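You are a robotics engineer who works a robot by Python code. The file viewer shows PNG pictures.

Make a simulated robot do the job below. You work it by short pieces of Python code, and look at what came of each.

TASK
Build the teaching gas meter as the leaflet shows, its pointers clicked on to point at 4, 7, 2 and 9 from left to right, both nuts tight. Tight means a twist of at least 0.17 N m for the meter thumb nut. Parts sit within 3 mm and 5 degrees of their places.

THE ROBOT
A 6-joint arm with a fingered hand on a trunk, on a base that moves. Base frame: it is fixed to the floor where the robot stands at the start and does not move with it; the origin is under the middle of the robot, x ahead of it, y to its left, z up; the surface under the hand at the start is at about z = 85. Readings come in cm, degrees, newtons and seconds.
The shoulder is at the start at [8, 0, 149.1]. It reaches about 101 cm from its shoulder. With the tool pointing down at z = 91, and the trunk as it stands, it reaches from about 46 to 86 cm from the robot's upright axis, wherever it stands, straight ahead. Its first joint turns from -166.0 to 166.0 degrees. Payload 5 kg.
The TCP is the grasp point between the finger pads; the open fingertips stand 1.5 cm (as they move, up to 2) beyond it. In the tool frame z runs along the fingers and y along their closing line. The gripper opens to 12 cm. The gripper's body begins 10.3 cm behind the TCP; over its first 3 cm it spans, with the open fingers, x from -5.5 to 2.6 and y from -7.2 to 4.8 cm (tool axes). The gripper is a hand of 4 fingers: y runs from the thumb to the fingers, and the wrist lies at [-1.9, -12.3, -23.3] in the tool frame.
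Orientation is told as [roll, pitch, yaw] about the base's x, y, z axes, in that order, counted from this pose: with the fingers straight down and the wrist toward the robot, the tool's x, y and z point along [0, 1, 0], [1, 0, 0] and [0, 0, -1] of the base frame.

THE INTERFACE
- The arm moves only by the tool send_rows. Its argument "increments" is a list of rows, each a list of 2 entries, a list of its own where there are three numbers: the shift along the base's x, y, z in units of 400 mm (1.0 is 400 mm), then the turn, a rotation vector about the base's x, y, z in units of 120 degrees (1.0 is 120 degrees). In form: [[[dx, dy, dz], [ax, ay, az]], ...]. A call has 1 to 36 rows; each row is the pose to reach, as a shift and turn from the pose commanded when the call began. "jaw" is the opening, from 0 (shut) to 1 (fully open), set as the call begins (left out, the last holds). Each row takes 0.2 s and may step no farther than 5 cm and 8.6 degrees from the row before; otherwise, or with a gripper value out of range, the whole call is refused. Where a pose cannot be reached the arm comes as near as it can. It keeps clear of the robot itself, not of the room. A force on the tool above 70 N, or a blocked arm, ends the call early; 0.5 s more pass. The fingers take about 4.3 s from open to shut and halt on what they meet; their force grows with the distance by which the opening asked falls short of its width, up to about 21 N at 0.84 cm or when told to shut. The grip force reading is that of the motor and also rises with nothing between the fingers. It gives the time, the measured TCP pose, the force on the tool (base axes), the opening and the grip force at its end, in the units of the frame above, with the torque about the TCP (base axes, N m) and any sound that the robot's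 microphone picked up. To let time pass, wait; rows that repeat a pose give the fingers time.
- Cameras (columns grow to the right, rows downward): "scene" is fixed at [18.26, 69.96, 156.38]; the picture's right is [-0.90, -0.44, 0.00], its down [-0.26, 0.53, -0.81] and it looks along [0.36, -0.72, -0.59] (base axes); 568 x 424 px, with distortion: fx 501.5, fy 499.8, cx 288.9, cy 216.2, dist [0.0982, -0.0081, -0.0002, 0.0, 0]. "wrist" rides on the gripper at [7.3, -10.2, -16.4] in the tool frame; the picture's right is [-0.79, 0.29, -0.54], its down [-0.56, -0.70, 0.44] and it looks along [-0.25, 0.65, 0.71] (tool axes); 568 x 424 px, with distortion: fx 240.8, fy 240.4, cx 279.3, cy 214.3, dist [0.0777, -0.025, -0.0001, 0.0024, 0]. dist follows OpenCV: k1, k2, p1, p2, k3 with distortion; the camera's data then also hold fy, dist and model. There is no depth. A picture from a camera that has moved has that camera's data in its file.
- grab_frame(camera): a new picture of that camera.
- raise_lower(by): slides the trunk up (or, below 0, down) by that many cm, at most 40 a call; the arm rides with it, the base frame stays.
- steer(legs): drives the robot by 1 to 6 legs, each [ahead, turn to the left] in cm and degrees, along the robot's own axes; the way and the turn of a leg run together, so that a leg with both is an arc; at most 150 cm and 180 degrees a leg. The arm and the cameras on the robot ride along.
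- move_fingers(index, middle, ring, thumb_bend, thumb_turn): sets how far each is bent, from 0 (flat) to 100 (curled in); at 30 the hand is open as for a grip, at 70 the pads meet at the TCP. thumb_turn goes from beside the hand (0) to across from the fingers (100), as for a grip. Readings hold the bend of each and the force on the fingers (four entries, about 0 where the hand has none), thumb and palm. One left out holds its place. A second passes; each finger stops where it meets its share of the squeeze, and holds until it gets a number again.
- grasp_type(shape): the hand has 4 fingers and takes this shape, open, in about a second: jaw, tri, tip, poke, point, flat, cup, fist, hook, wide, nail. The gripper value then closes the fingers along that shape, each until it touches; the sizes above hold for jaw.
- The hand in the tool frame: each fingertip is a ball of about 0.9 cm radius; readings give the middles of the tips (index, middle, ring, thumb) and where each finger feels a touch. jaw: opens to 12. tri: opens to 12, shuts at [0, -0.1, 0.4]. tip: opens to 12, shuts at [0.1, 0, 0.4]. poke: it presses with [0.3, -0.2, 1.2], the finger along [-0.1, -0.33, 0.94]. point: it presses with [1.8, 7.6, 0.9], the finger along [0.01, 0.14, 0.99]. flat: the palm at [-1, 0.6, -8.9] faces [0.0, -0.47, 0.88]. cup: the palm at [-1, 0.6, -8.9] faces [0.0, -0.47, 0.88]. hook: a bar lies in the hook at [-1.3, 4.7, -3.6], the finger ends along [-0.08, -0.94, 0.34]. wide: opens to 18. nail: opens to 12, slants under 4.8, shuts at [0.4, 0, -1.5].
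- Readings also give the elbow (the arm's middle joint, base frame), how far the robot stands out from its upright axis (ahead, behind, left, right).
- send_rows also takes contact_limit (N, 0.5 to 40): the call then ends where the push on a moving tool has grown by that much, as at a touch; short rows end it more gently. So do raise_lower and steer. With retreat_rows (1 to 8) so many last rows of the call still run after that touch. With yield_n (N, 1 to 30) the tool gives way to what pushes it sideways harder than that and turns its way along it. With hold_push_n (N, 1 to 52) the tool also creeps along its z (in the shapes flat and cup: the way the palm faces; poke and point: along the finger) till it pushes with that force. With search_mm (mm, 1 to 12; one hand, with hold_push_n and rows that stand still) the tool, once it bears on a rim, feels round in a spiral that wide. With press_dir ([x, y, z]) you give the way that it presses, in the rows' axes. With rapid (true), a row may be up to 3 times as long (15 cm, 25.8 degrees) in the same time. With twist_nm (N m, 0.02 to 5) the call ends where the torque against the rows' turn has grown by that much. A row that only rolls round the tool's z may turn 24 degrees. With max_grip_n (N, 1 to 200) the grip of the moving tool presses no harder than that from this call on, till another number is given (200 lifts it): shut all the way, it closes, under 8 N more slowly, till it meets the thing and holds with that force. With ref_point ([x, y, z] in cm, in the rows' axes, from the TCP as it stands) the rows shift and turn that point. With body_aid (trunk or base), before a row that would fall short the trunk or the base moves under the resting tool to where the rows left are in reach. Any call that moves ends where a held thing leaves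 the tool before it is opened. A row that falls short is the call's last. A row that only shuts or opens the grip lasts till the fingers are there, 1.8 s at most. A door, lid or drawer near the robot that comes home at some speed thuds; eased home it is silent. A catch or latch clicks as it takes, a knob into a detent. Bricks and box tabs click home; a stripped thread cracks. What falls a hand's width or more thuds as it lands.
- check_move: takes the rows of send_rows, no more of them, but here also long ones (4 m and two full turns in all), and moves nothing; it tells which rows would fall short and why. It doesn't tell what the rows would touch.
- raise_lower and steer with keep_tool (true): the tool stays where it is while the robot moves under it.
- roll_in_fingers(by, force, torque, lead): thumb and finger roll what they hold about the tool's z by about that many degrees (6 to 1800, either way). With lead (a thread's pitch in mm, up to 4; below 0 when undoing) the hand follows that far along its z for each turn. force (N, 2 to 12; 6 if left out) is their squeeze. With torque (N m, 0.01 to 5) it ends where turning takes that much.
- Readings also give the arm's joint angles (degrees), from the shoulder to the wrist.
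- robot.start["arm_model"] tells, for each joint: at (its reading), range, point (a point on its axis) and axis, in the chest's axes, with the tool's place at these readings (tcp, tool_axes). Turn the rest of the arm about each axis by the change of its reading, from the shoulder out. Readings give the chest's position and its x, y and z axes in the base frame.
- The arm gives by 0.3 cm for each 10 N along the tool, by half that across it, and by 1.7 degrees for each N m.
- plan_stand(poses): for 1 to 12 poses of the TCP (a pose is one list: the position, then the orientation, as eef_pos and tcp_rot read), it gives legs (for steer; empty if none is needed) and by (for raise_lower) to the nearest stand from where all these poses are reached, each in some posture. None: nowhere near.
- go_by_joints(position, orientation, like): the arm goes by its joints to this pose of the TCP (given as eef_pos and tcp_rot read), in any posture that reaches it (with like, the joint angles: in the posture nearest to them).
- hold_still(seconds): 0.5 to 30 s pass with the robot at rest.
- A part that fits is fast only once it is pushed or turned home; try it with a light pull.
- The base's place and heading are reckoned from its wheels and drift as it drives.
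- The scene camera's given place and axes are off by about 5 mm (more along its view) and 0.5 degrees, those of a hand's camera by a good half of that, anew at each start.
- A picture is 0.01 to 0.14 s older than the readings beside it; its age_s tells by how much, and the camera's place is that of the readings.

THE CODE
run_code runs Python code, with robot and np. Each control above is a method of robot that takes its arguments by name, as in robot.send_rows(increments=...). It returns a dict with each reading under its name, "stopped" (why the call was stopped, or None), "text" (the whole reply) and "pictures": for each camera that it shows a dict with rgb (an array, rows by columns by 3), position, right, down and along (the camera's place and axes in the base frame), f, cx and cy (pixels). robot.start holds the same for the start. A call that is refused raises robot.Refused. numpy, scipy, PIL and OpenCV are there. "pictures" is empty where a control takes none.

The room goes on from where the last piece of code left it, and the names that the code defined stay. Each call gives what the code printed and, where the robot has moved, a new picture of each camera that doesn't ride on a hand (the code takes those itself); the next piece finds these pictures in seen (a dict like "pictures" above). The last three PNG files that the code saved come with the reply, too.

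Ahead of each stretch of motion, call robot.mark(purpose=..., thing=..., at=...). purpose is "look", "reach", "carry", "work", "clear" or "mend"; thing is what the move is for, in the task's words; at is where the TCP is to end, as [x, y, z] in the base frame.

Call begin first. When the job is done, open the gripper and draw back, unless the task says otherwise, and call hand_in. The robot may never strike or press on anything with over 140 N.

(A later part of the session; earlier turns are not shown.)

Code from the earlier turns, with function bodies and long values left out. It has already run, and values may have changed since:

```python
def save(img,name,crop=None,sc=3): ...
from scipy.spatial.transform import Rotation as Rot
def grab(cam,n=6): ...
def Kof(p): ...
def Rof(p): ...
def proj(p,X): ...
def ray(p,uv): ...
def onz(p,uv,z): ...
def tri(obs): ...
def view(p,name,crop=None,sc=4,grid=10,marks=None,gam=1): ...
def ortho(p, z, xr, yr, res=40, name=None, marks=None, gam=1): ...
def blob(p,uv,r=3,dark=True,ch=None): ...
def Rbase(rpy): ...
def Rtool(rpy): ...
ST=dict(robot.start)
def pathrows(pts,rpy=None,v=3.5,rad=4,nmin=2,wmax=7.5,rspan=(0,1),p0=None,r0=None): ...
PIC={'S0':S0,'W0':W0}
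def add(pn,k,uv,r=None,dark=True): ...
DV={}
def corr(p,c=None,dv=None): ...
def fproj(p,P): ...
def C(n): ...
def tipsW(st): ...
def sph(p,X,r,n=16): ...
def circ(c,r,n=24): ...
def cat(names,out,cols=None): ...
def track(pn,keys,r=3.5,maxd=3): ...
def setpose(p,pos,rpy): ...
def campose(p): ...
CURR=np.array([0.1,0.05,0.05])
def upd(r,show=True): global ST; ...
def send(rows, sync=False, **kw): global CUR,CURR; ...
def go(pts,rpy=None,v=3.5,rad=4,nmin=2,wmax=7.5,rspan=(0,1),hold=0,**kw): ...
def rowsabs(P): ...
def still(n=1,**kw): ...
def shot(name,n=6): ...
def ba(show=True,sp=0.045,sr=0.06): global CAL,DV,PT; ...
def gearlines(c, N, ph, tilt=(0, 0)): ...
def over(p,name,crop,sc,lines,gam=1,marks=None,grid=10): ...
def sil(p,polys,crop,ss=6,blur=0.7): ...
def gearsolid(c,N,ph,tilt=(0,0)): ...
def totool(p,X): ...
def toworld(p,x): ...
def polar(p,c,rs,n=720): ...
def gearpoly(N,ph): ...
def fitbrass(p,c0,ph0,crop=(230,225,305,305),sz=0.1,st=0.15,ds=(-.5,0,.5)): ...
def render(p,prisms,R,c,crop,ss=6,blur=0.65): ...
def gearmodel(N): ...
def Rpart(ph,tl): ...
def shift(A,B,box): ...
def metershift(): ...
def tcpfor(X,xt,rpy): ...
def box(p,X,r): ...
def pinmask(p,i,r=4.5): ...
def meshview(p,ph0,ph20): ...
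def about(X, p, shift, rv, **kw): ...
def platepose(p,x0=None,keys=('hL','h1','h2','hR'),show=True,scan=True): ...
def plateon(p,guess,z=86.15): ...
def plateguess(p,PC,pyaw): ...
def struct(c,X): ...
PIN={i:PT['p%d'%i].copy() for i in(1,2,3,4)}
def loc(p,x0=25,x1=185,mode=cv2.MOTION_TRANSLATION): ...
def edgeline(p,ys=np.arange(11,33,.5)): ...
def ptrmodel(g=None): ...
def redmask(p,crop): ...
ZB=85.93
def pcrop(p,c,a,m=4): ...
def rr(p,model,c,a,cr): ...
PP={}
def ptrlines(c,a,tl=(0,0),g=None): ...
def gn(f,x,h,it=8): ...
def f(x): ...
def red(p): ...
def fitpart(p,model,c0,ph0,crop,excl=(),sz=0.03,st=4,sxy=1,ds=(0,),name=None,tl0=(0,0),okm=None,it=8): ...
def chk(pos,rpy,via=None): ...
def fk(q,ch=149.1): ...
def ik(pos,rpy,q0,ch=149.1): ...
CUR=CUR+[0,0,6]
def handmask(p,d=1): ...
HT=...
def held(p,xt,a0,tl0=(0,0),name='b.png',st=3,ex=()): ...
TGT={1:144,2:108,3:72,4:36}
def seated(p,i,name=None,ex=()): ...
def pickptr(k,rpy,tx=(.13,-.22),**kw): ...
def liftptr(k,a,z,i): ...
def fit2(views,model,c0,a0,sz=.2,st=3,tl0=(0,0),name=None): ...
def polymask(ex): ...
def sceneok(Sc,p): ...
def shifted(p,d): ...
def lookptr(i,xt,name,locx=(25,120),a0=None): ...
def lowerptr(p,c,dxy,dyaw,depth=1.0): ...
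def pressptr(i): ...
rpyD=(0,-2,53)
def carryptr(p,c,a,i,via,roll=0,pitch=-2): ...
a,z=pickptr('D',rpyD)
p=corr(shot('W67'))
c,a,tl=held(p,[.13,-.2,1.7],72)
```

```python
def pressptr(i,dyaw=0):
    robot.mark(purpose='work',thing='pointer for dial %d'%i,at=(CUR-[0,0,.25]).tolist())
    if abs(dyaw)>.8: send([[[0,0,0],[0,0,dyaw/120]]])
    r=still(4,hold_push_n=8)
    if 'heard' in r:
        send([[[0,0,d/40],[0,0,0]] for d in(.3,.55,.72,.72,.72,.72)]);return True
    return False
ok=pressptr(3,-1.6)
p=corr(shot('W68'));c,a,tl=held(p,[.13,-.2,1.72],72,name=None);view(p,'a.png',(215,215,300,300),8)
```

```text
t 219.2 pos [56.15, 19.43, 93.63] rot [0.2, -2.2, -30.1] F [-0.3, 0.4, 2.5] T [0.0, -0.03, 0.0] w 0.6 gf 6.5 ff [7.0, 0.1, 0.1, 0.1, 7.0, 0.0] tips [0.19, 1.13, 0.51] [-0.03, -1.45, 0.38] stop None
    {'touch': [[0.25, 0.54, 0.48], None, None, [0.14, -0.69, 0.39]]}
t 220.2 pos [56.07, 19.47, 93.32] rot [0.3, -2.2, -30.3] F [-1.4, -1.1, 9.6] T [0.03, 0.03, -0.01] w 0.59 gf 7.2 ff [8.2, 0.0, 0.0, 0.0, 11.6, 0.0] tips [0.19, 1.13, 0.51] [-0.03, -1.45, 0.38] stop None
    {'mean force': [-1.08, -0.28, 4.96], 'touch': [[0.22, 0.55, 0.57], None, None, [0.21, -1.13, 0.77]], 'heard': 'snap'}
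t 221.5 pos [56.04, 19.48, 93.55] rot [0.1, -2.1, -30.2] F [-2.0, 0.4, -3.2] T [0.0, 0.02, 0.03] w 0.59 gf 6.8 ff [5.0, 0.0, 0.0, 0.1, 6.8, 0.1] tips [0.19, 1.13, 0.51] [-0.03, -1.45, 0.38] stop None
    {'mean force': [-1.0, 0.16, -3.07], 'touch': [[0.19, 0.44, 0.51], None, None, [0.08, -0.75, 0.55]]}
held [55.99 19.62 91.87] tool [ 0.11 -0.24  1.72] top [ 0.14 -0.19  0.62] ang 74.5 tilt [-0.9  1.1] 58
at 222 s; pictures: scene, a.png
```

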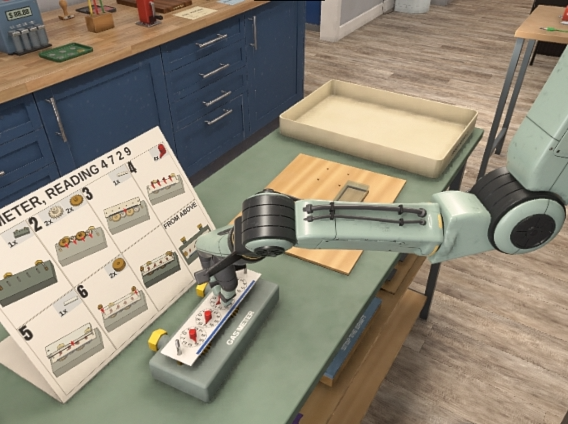

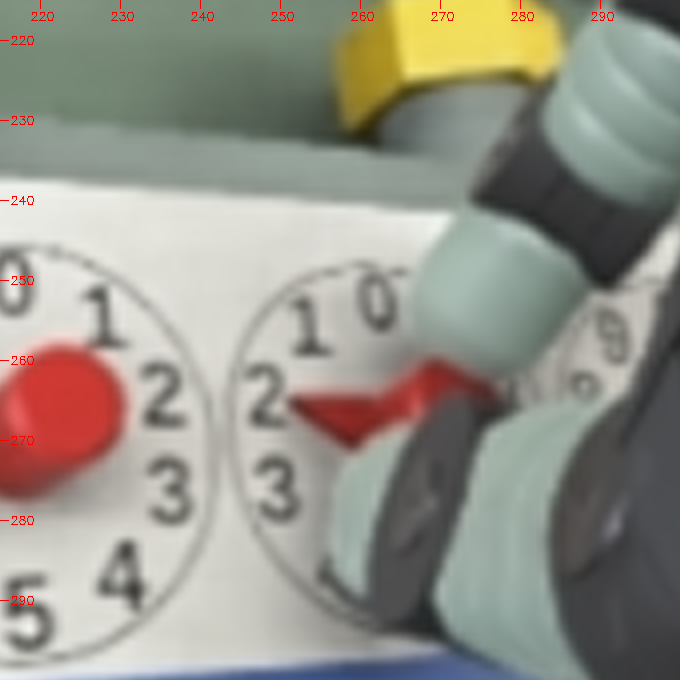

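```python
robot.mark(purpose='clear',thing='pointer for dial 3',at=[55,14,98.5])
still(1,jaw=0.17)
go([[CUR[0],CUR[1],98.3],[55,14.5,98.9]],(0,-2,-35),v=3,rad=2.2,rspan=(.4,1))
p=corr(shot('W69'));[seated(p,i) for i in(1,2,3)]
view(p,'c.png',(90,220,290,340),6)
rpyC=(0,-2,-112);TC=tcpfor([*PP['C'][:2],ZB],[.12,-.25,1.6],rpyC);print(TC)
robot.mark(purpose='reach',thing='pointer for dial 4',at=TC.tolist())
rows=pathrows([[51,5,98.5],TC+[0,0,5],TC+[0,0,2.3]],rpyC,4,3,2,7.5,(0,.97),CUR,CURR);t=robot.check_move(increments=rows)['text'];print(t[:200])
if t.startswith('every'):
    send(rows)
    p=corr(shot('W70'));print(CUR,p['tcp'])
    over(p,'a.png',(195,205,335,335),6,ptrlines(np.array([*PP['C'][:2],ZB]),PP['C'][2]))
```

```text
t 223.1 pos [56.16, 19.49, 93.65] rot [0.3, -2.2, -30.4] F [-0.1, 0.0, -0.9] T [-0.04, 0.02, -0.01] w 2.22 gf 0.0 ff [0.0, 0.0, 0.1, 0.0, 0.0, 0.0] tips [0.03, 1.95, 0.48] [0.04, -2.12, 0.35] stop None
    {'mean force': [-0.41, -0.27, -1.04]}
t 224.6 pos [54.96, 14.33, 98.76] rot [-0.3, -2.1, -35.1] F [-0.3, 0.3, -0.8] T [-0.01, 0.01, -0.03] w 2.22 gf 0.0 ff [0.1, 0.0, 0.0, 0.0, 0.0, 0.0] tips [0.24, 1.95, 0.47] [0.04, -2.12, 0.35] stop None
pointer 1 [ 0.06 -0.12 -0.  ] angle 144.0 want 144 273
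pointer 2 [ 0.06 -0.09  0.  ] angle 106.7 want 108 156
pointer 3 [ 0.07 -0.07 -0.  ] angle 72.0 want 72 96
[ 42.04847393 -14.06025007  87.5377502 ]
every row is in reach
fingertips at the last pose, as now bent (base frame): [[41.5, -16.0, 89.4], [41.2, -13.1, 95.4], [39.4, -11.9, 96.4], [42.8, -12.2, 89.4]]
t 228.0 pos [42.14, -14.09, 89.8] rot [0.0, -2.1, -111.9] F [0.1, 0.2, 0.0] T [-0.03, -0.03, -0.03] w 2.22 gf 0.0 ff [0.0, 0.0, 0.0, 0.0, 0.0, 0.1] tips [0.24, 1.95, 0.47] [0.04, -2.12, 0.35] stop None
[ 42.07135544 -14.06768755  89.82831265] [ 42.12904293 -14.0985239   89.82130816]
at 228 s; pictures: scene, c.png, a.png
```

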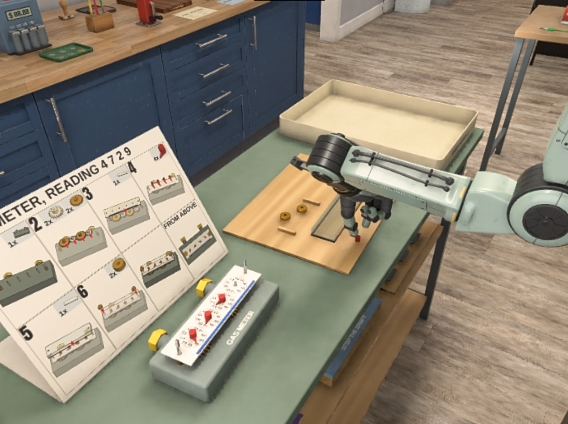

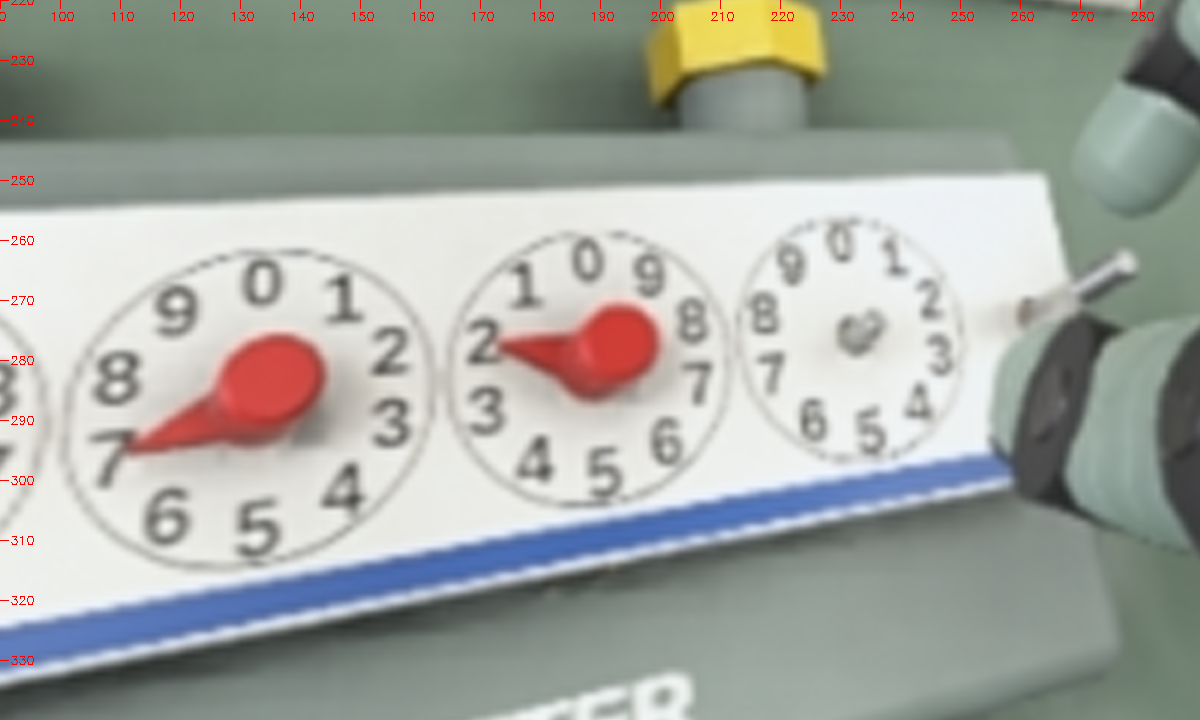

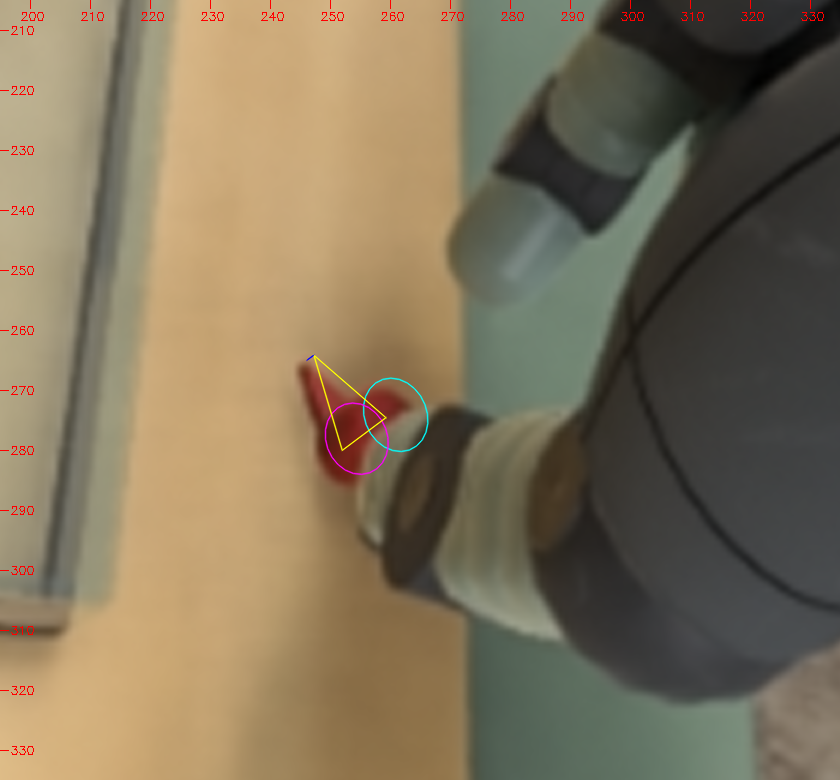

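```python
def held(p,xt,a0,tl0=(0,0),name='b.png',st=3,ex=()):
    c,a,tl,co=fitpart(red(p),ptrmodel(),toworld(p,xt),a0,(246,248,282,282),HT+list(ex),sz=.02,st=st,name=name,tl0=tl0)
    top=c+Rpart(a,tl)@[0,0,1.1];print('held',c.round(2),'tool',totool(p,c).round(2),'top',totool(p,top).round(2),'ang',round(a,1),'tilt',tl.round(1),round(co));return c,a,tl
a,z=pickptr('C',rpyC);print(z)
p,c,a,tl=liftptr('C',a,1.71,4)
if ST['width']>.3 and np.abs(tl).max()<6:
    xt=carryptr(p,c,a,4,[[44,-11,93],[51,2,98.5]])
    p=corr(shot('W71'));c2,_=seated(p,2);c3,_=seated(p,3)
    c,a,tl=held(p,xt,36);print(PIN[4]-c)
    over(p,'a.png',(205,215,320,310),8,ptrlines(c,a,tl))
```

```text
seen [ 42.36 -13.74  85.93] -52.0 [ 0.05  0.25 -2.28]
t 229.2 pos [42.11, -13.89, 87.49] rot [0.1, -1.9, -111.8] F [-0.3, 0.2, 2.5] T [0.1, -0.03, 0.0] w 2.2 gf 0.0 ff [0.0, 0.1, 0.0, 0.0, 3.1, 0.0] tips [0.24, 1.95, 0.47] [0.05, -1.91, 0.31] stop None
    {'touch': [None, None, None, [0.44, -2.36, 1.49]]}
t 230.9 pos [42.16, -13.73, 87.49] rot [0.1, -1.9, -111.8] F [0.3, 0.2, 1.5] T [0.05, -0.05, 0.01] w 0.51 gf 6.9 ff [6.8, 0.0, 0.0, 0.1, 8.5, 0.0] tips [0.32, 1.05, 0.51] [0.0, -1.58, 0.33] stop None
    {'mean force': [0.47, 0.93, 2.11], 'touch': [[0.14, 0.41, 0.53], None, None, [0.11, -0.96, 0.59]]}
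1.6015383815411466
t 232.5 pos [41.93, -13.79, 90.5] rot [0.1, -1.9, -111.8] F [-0.9, -0.7, -0.5] T [0.0, -0.03, 0.0] w 0.52 gf 6.7 ff [7.3, 0.1, 0.1, 0.0, 7.2, 0.0] tips [0.32, 1.05, 0.51] [-0.02, -1.49, 0.43] stop None
    {'touch': [[0.25, 0.35, 0.47], None, None, [0.14, -0.8, 0.39]]}
held [ 42.27 -13.79  88.86] tool [ 0.1  -0.19  1.71] top [ 0.09 -0.16  0.61] ang -51.5 tilt [-0.4 -0.5] 7
[56.05369066 14.94746685 94.70106233] (0, -2, np.float64(-24.25606586888803))
t 237.1 pos [56.09, 14.92, 94.72] rot [-0.2, -2.1, -24.4] F [0.9, 0.3, -0.2] T [0.02, 0.01, 0.01] w 0.42 gf 6.7 ff [6.7, 0.1, 0.0, 0.0, 6.7, 0.0] tips [0.32, 1.05, 0.51] [0.02, -1.6, 0.37] stop None
    {'touch': [[0.21, 0.4, 0.51], None, None, [0.14, -0.77, 0.41]]}
pointer 2 [-0.04 -0.03  0.  ] angle 106.0 want 108 198
pointer 3 [-0.   -0.01 -0.  ] angle 73.0 want 72 134
held [56.14 15.02 93.06] tool [ 0.16 -0.07  1.72] top [ 0.14 -0.05  0.62] ang 42.4 tilt [ 0.6 -1.1] 44
[-0.16835592  0.07867388 -0.53147459]
at 237 s; pictures: scene, b.png, a.png
```

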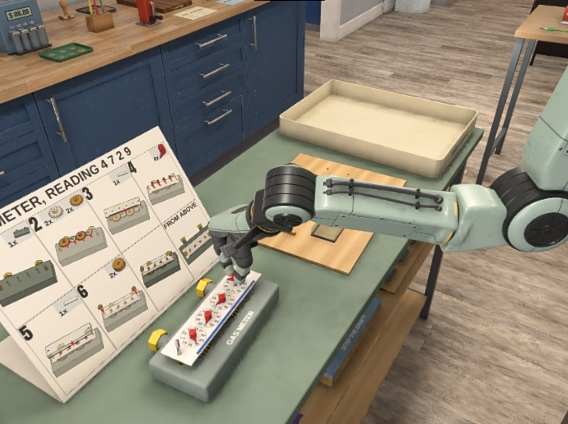

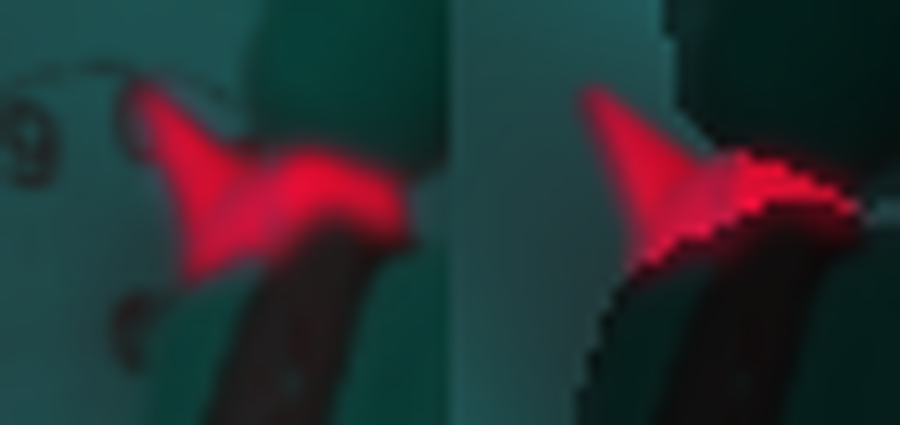

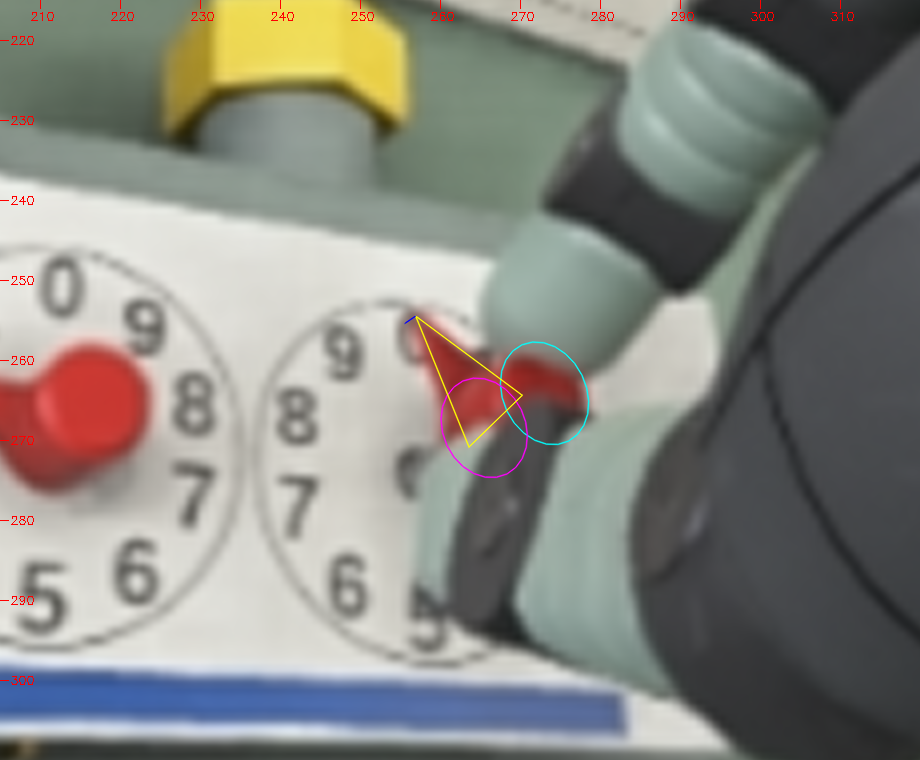

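```python
for i,(n,a0) in enumerate([('lC',-51.5),('W71',37)]):
    q=corr(PIC[n]);r=red(q);r['rgb']=r['rgb']*[1,.4,.4]
    c,a,tl,co=fitpart(r,ptrmodel(),toworld(q,[.15,-.21,1.71]),a0,(248,249,282,279),HT,sz=.02,st=2,sxy=.05)
    print(n,totool(q,c).round(2),round(a-q['rpy'][2]-90,1),a,tl.round(1),co)
    over(q,f't{i}.png',(245,245,290,285),14,ptrlines(c,a,tl),gam=.8);view(q,f't{i+2}.png',(245,245,290,285),14,gam=.8,grid=5)
cat([f't{i}.png' for i in range(4)],'a.png',2)
```

```text
lC [ 0.11 -0.21  1.71] -30.4 -52.16467025963545 [-0.9 -0.1] 4.604135452834264
W71 [ 0.15 -0.15  1.71] -27.3 38.266333465178654 [ 0.7 -0.2] 14.996497441153352
at 237 s; pictures: a.png
```

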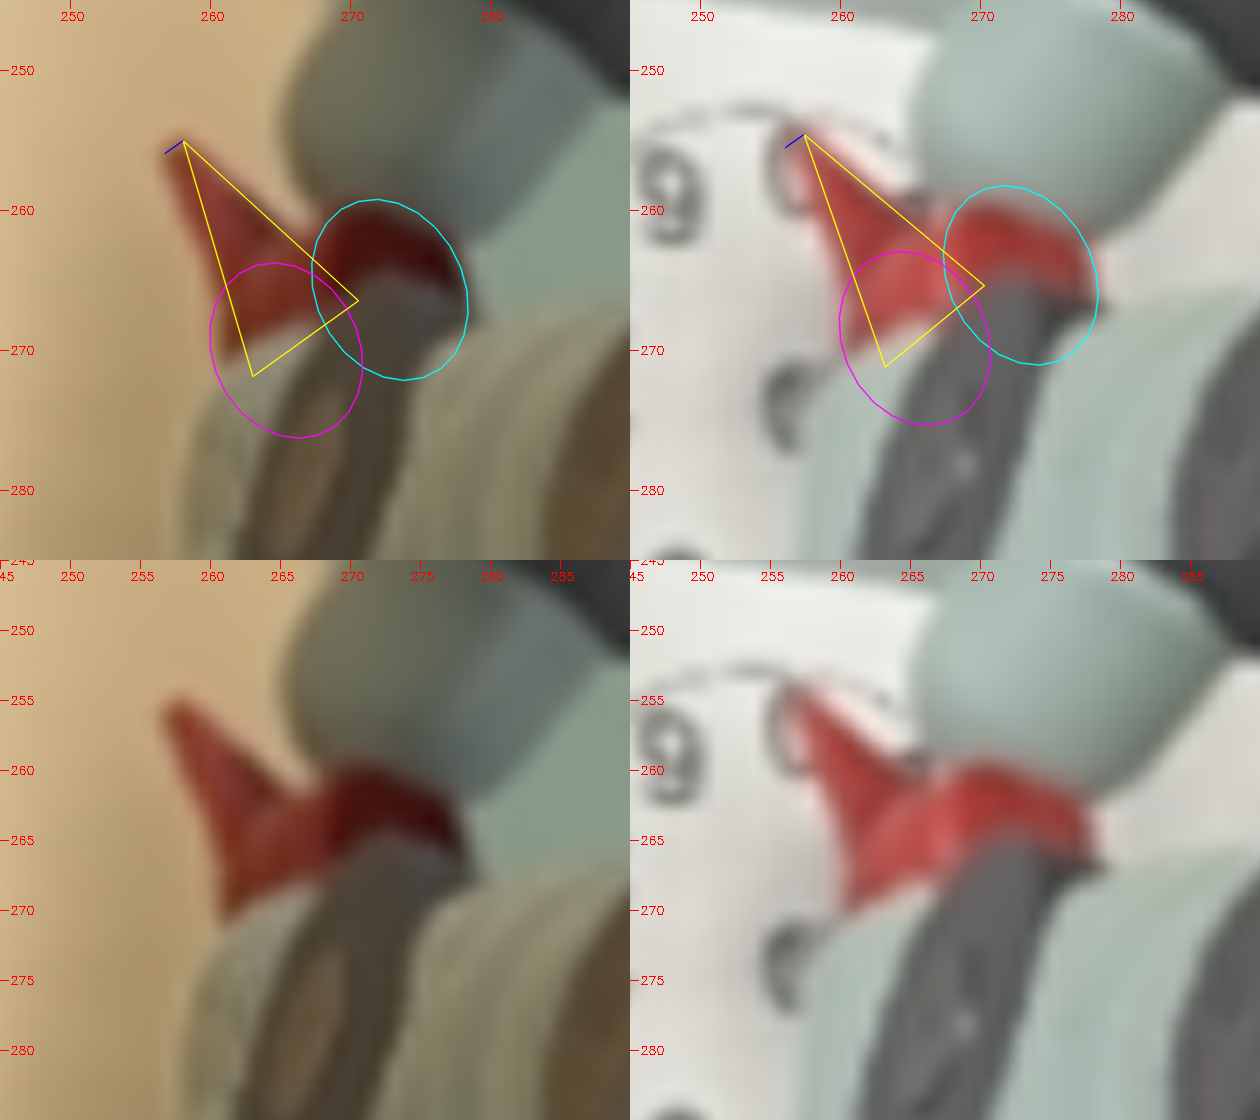

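```python
c=toworld(p,[.16,-.19,1.71]);d=PIN[4]+[-.01,-.015,0]-c;print(d)
lowerptr(p,c,d[:2],-0.6,1.3)
p=corr(shot('W72'));c2,_=seated(p,2);c3,_=seated(p,3)
off=c3-PIN[3];print('pin in tool',totool(p,(PIN[4]+off)*[1,1,0]+[0,0,91.92]))
r=red(p);r['rgb']=r['rgb']*[1,.4,.4]
for c0,sxy in((toworld(p,[.15,-.2,1.7]),.05),((PIN[4]+off)*[1,1,0]+[0,0,91.93],.01)):
    c,a,tl,co=fitpart(r,ptrmodel(),c0,36,(248,249,282,279),HT,sz=.02,st=1.5,sxy=sxy);print(c.round(2),totool(p,c).round(2),a,tl.round(1),co)
over(p,'a.png',(225,225,305,295),10,ptrlines(c,a,tl))
```

```text
[-0.07042232  0.012662   -0.53482595]
t 240.0 pos [56.04, 14.94, 93.57] rot [-0.4, -2.2, -25.0] F [-0.3, -0.1, 0.1] T [0.0, 0.01, 0.02] w 0.42 gf 7.6 ff [7.2, 0.0, 0.0, 0.0, 6.8, 0.0] tips [0.32, 1.05, 0.51] [0.07, -1.54, 0.41] stop None
    {'touch': [[0.17, 0.43, 0.46], None, None, [0.11, -0.82, 0.45]]}
pointer 2 [-0.02  0.01  0.  ] angle 106.2 want 108 226
pointer 3 [0.02 0.02 0.  ] angle 72.5 want 72 152
pin in tool [ 0.18351811 -0.17233255  1.6415898 ]
[56.02 15.07 91.87] [ 0.15 -0.13  1.69] 35.65695324257613 [ 0.4 -0. ] 17.374370710943218
[55.99 15.11 91.94] [ 0.18 -0.17  1.62] 35.395218465089954 [ 0.4 -0.1] 16.22765188544712
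at 240 s; pictures: scene, a.png
```

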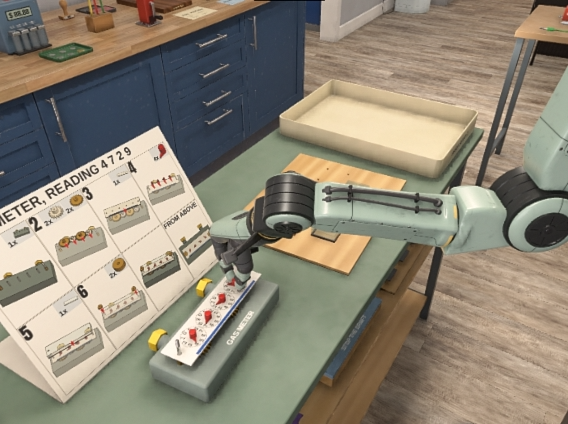

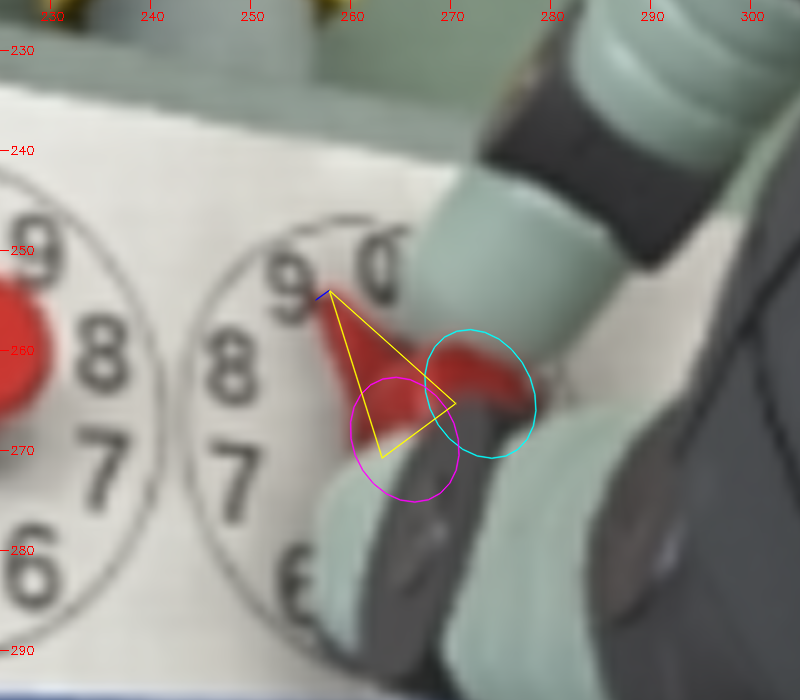

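```python
ok=pressptr(4,0)
for i,(n,z) in enumerate([('W30',87.75),('W70',87.75),('W30',ZB),('W70',ZB)]):
    ortho(C(n) if n in DV else corr(PIC[n]),z,(45,54),(-35.5,-9),40,f't{i}.png')
cat(['t0.png','t1.png'],'a.png',1);cat(['t2.png','t3.png'],'b.png',1)
view(PIC['W30'],'t0.png',(85,55,195,135),6);view(PIC['W30'],'t1.png',(100,315,230,400),5);view(PIC['W2'],'t2.png',(160,175,250,255),7);view(PIC['W60'],'t3.png',(150,190,260,280),6)
cat([f't{i}.png' for i in range(4)],'c.png',2)
```

```text
t 240.9 pos [56.01, 14.93, 93.32] rot [-0.1, -2.2, -25.0] F [0.6, -0.3, 7.8] T [0.03, 0.07, -0.01] w 0.42 gf 6.5 ff [9.5, 0.1, 0.0, 0.1, 11.1, 0.1] tips [0.32, 1.05, 0.51] [0.07, -1.54, 0.41] stop None
    {'mean force': [-0.33, -0.24, 5.47], 'touch': [[0.31, 0.44, 0.75], None, None, [0.19, -1.15, 0.81]], 'heard': 'snap'}
t 242.2 pos [56.18, 14.81, 93.48] rot [-0.3, -1.9, -25.0] F [-0.1, 0.8, -3.6] T [-0.02, 0.01, -0.05] w 0.38 gf 6.9 ff [6.9, 0.0, 0.1, 0.0, 6.5, 0.0] tips [0.25, 1.08, 0.52] [0.07, -1.54, 0.41] stop None
    {'mean force': [1.17, 0.46, -3.07], 'touch': [[0.26, 0.44, 0.52], None, None, [0.11, -0.73, 0.38]]}
at 242 s; pictures: scene, a.png, b.png, c.png
```

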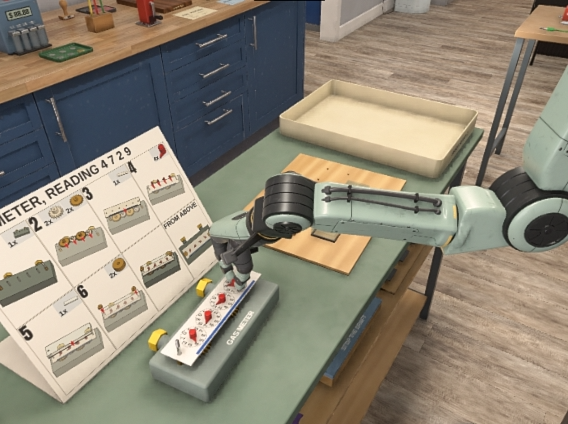

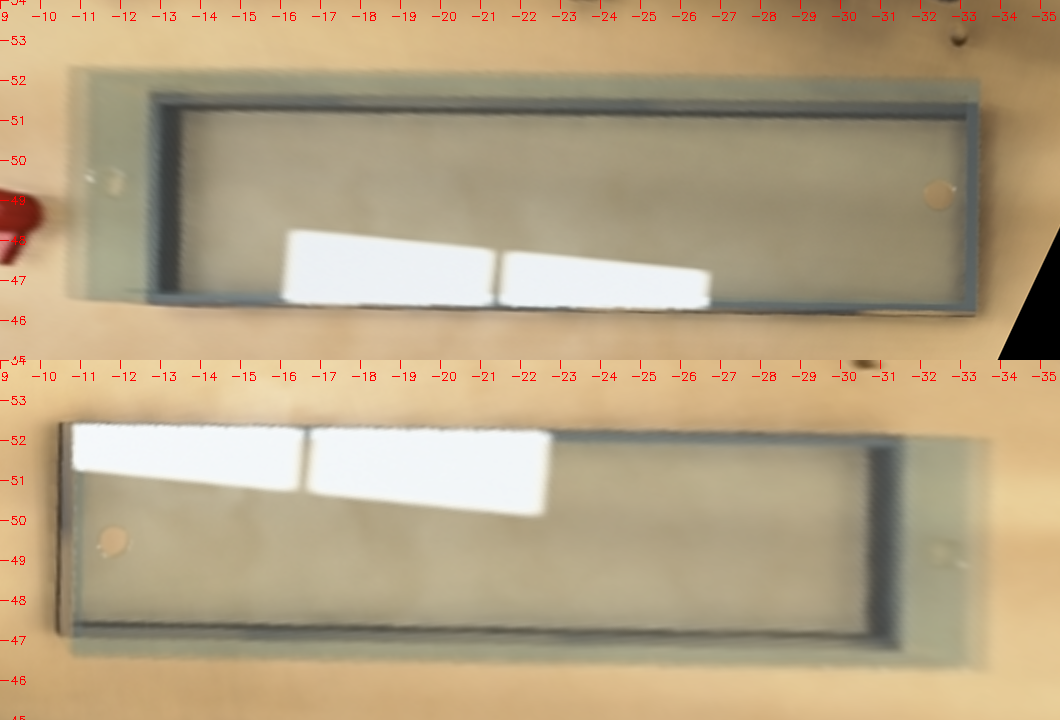

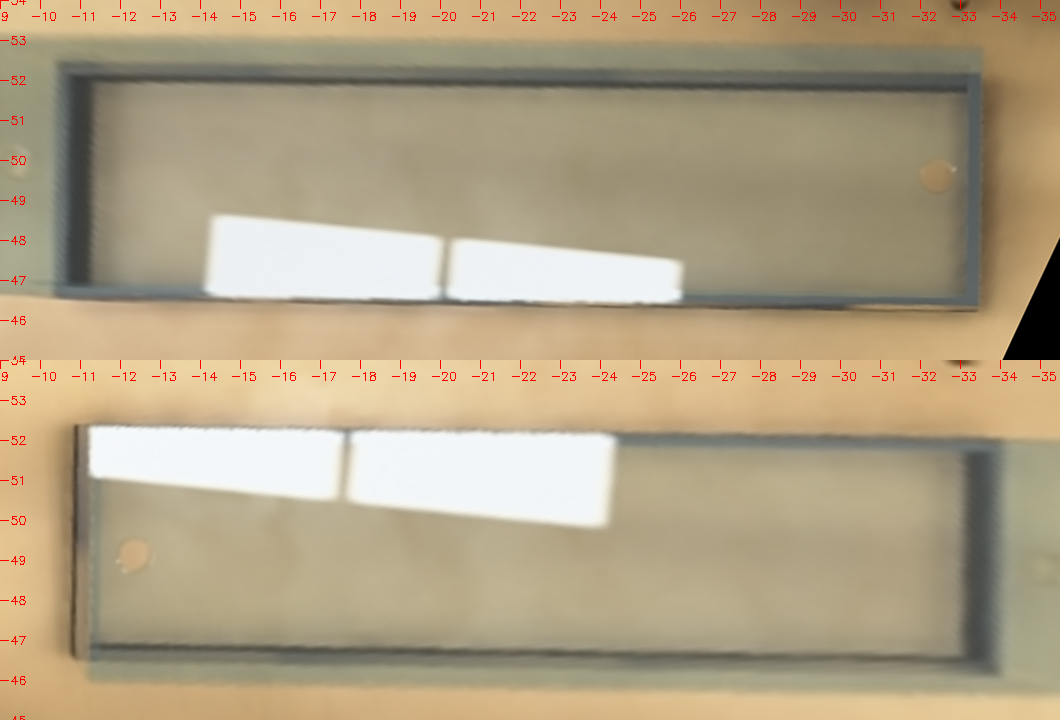

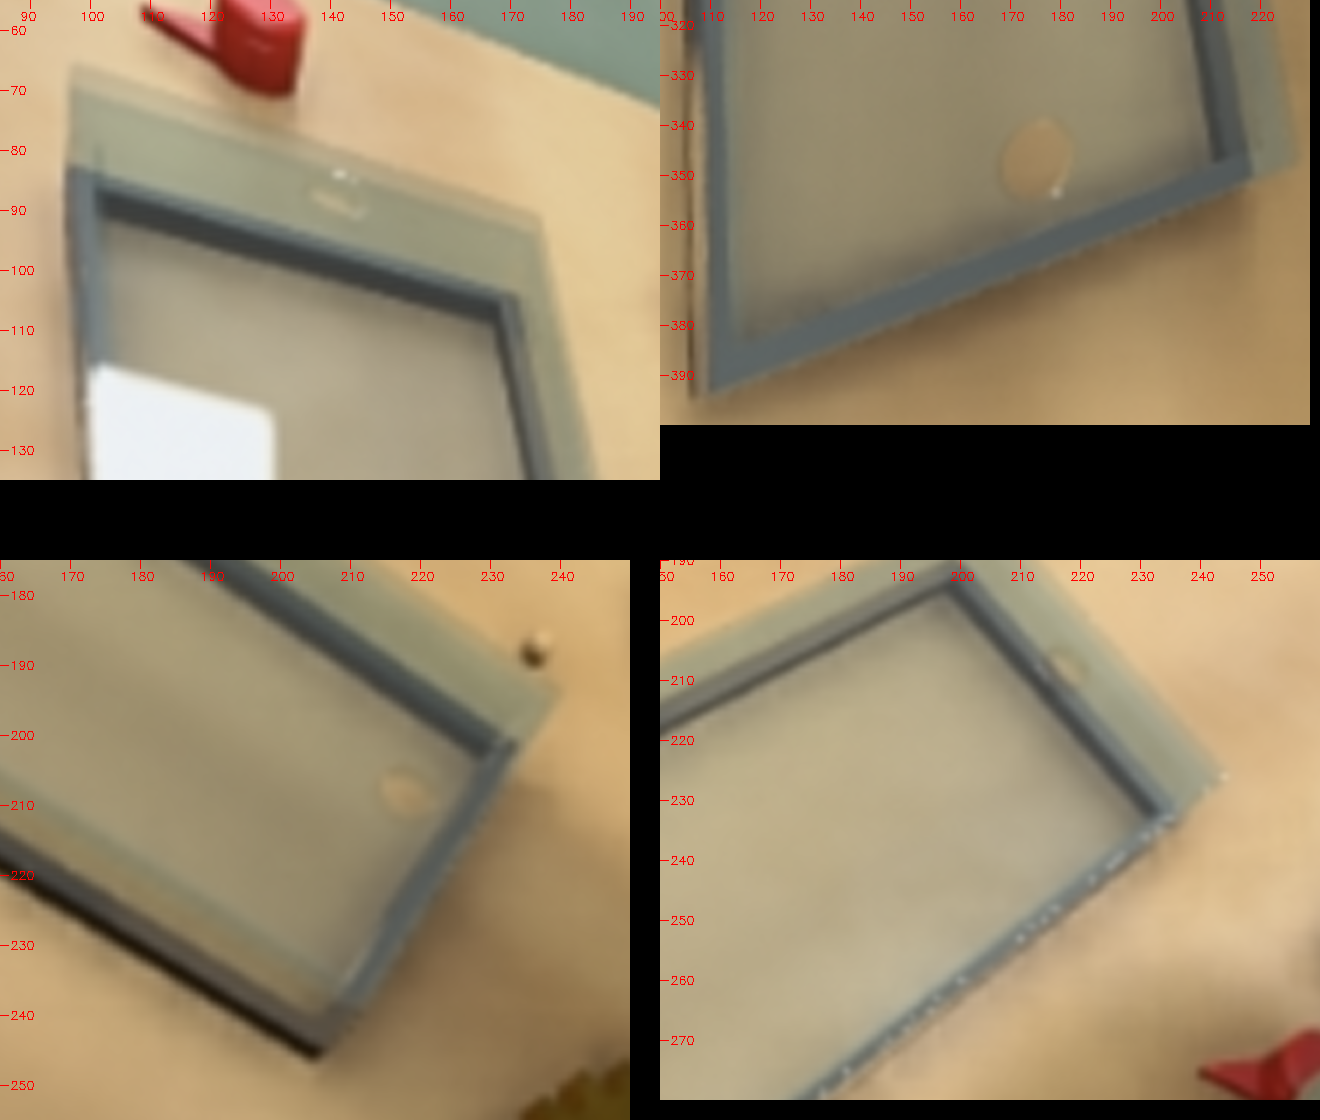

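```python
robot.mark(purpose='clear',thing='pointer for dial 4',at=[55,11.5,99.5])
still(1,jaw=0.17)
go([[CUR[0],CUR[1],98.5],[55,11.5,99.5]],(0,0,-15),v=3,rad=2,rspan=(.4,1))
p=corr(shot('W73'));[seated(p,i) for i in(1,2,3,4)]
ortho(p,91.8,(51,61),(9,35),48,'c.png')
CC=np.array([49.28,-22.1,87.73]);rpy=(0,0,-.8);T=tcpfor(CC,[-.1,-.1,-.1],rpy);print(T)
robot.mark(purpose='reach',thing='clear cover',at=T.tolist())
upd(robot.grasp_type(shape='tri'))
go([[54,5,99.5],T+[0,0,6],T+[0,0,2.8]],rpy,v=4,rad=3,jaw=0.6);print(ST['fingertips'])
p=corr(shot('W74'))
def coverlines(c,R):
    rect=np.array([[2.9,11.3,0],[-2.9,11.3,0],[-2.9,-11.3,0],[2.9,-11.3,0]])
    return [c+L@R.T for L in(rect,rect-[0,0,1.8],circ((0,10.3,0),.4),circ((0,-10.3,0),.4))]
over(p,'a.png',(100,160,400,380),4.2,coverlines(CC,Rpart(-.8,(0,0))))
```

```text
t 243.7 pos [56.07, 14.82, 93.71] rot [-0.2, -2.1, -25.0] F [-0.3, 0.5, 0.6] T [-0.03, 0.01, 0.02] w 2.09 gf 0.0 ff [0.0, 0.0, 0.0, 0.0, 0.0, 0.1] tips [0.15, 2.0, 0.46] [0.04, -2.14, 0.43] stop None
    {'mean force': [0.06, 0.08, -1.22]}
t 245.0 pos [54.92, 11.42, 99.53] rot [0.1, -0.1, -14.9] F [0.2, -0.2, -0.7] T [0.03, 0.01, -0.01] w 2.08 gf 0.1 ff [0.0, 0.0, 0.0, 0.1, 0.1, 0.1] tips [0.15, 2.0, 0.46] [-0.05, -2.0, 0.39] stop None
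pointer 1 [ 0.03 -0.07  0.  ] angle 144.0 want 144 204
pointer 2 [ 0.03 -0.06  0.  ] angle 105.5 want 108 144
pointer 3 [ 0.02 -0.04  0.  ] angle 71.4 want 72 97
pointer 4 [ 0.03 -0.03  0.  ] angle 36.6 want 36 67
[ 49.38138647 -22.00140597  87.63      ]
t 245.9 pos [54.92, 11.41, 99.52] rot [0.1, -0.1, -15.0] F [0.1, 0.7, 0.0] T [-0.01, 0.02, 0.0] w 11.34 gf 0.1 ff [0.0, 0.0, 0.1, 0.1, 0.0, 0.0] tips [0.97, 6.58, 0.43] [0.03, -6.8, 0.27] stop None
t 249.3 pos [49.45, -22.08, 90.13] rot [0.0, -0.3, -1.1] F [-0.1, 0.2, 1.0] T [-0.02, 0.01, 0.02] w 7.23 gf 0.0 ff [0.0, 0.1, 0.0, 0.1, 0.0, 0.0] tips [1.1, 4.61, 0.51] [0.03, -4.58, 0.34] stop None
[[1.1, 4.61, 0.51], [-1.15, 4.53, 0.38], [-3.29, -0.8, -6.49], [0.03, -4.58, 0.34]]
at 249 s; pictures: scene, c.png, a.png
```

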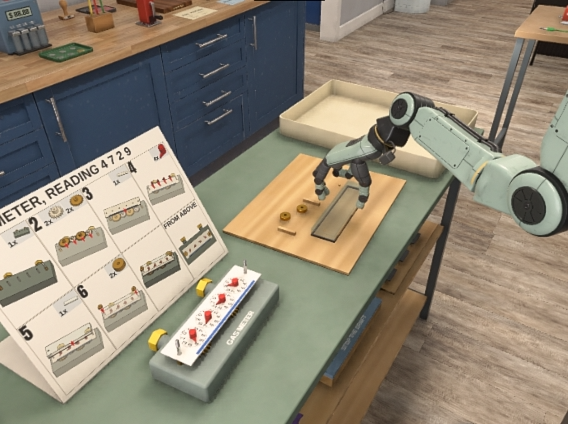

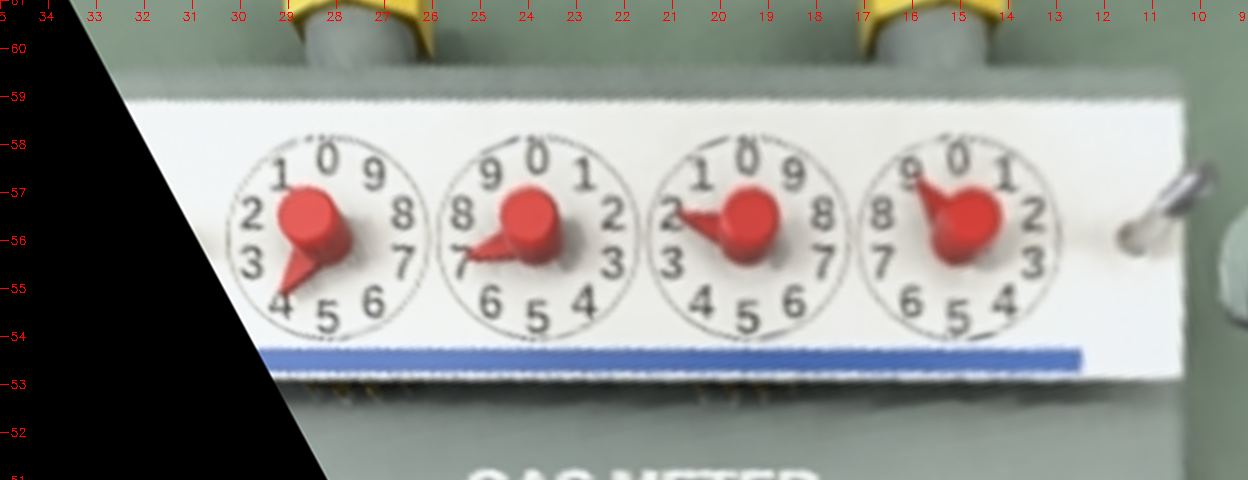

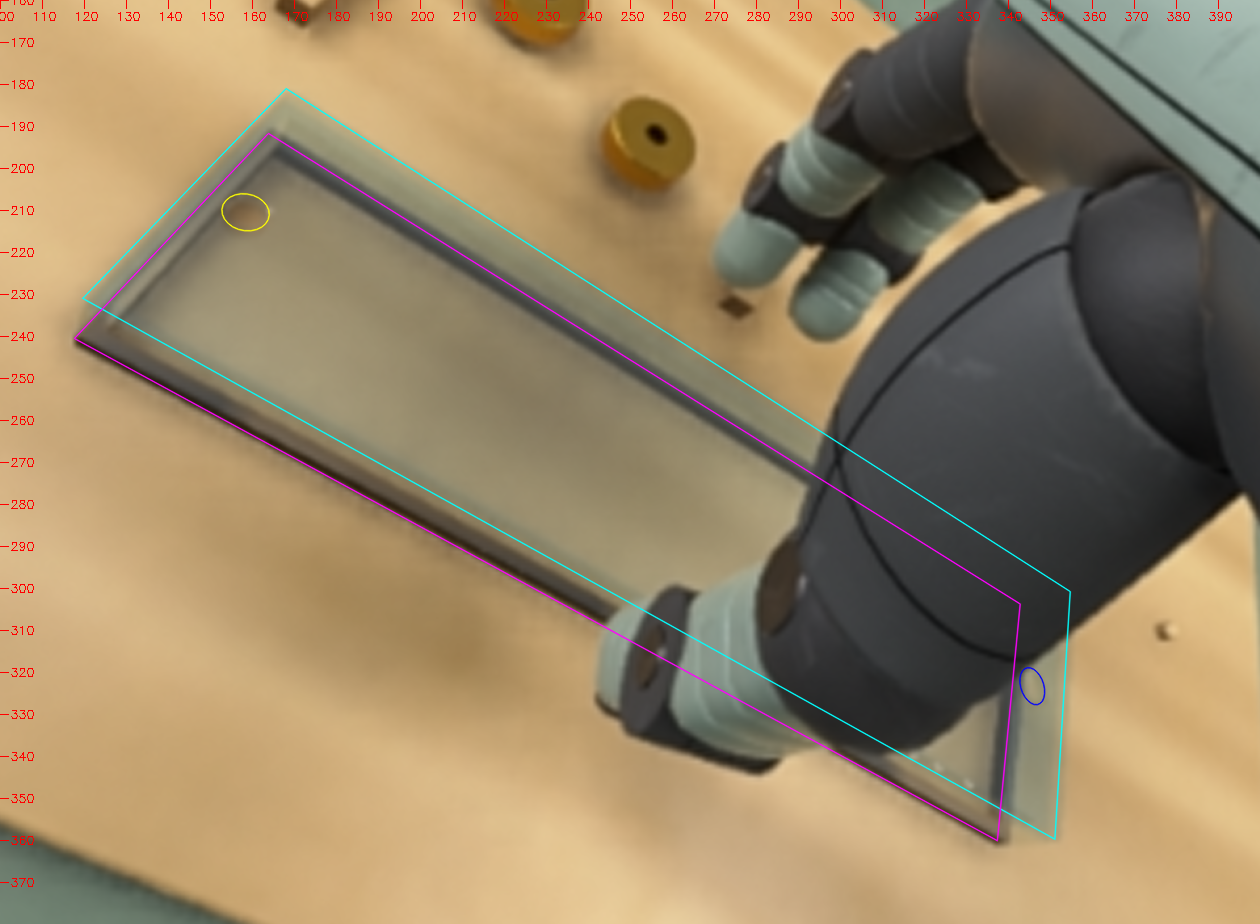

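```python
p=shot('W75');q=C('W75')
Rc=Rot.from_euler('z',-0.8,degrees=True).as_matrix()
CC=np.array([49.28,-22.1,87.73])
over(q,'a.png',(0,0,568,424),2,coverlines(CC,Rc),grid=40)
S=grab('scene',6);view(S,'b.png',None,2,grid=40)
ortho(q,85.93,(42,64),(-36,-6),30,'c.png')
```

```text
at 249 s; pictures: a.png, b.png, c.png
```

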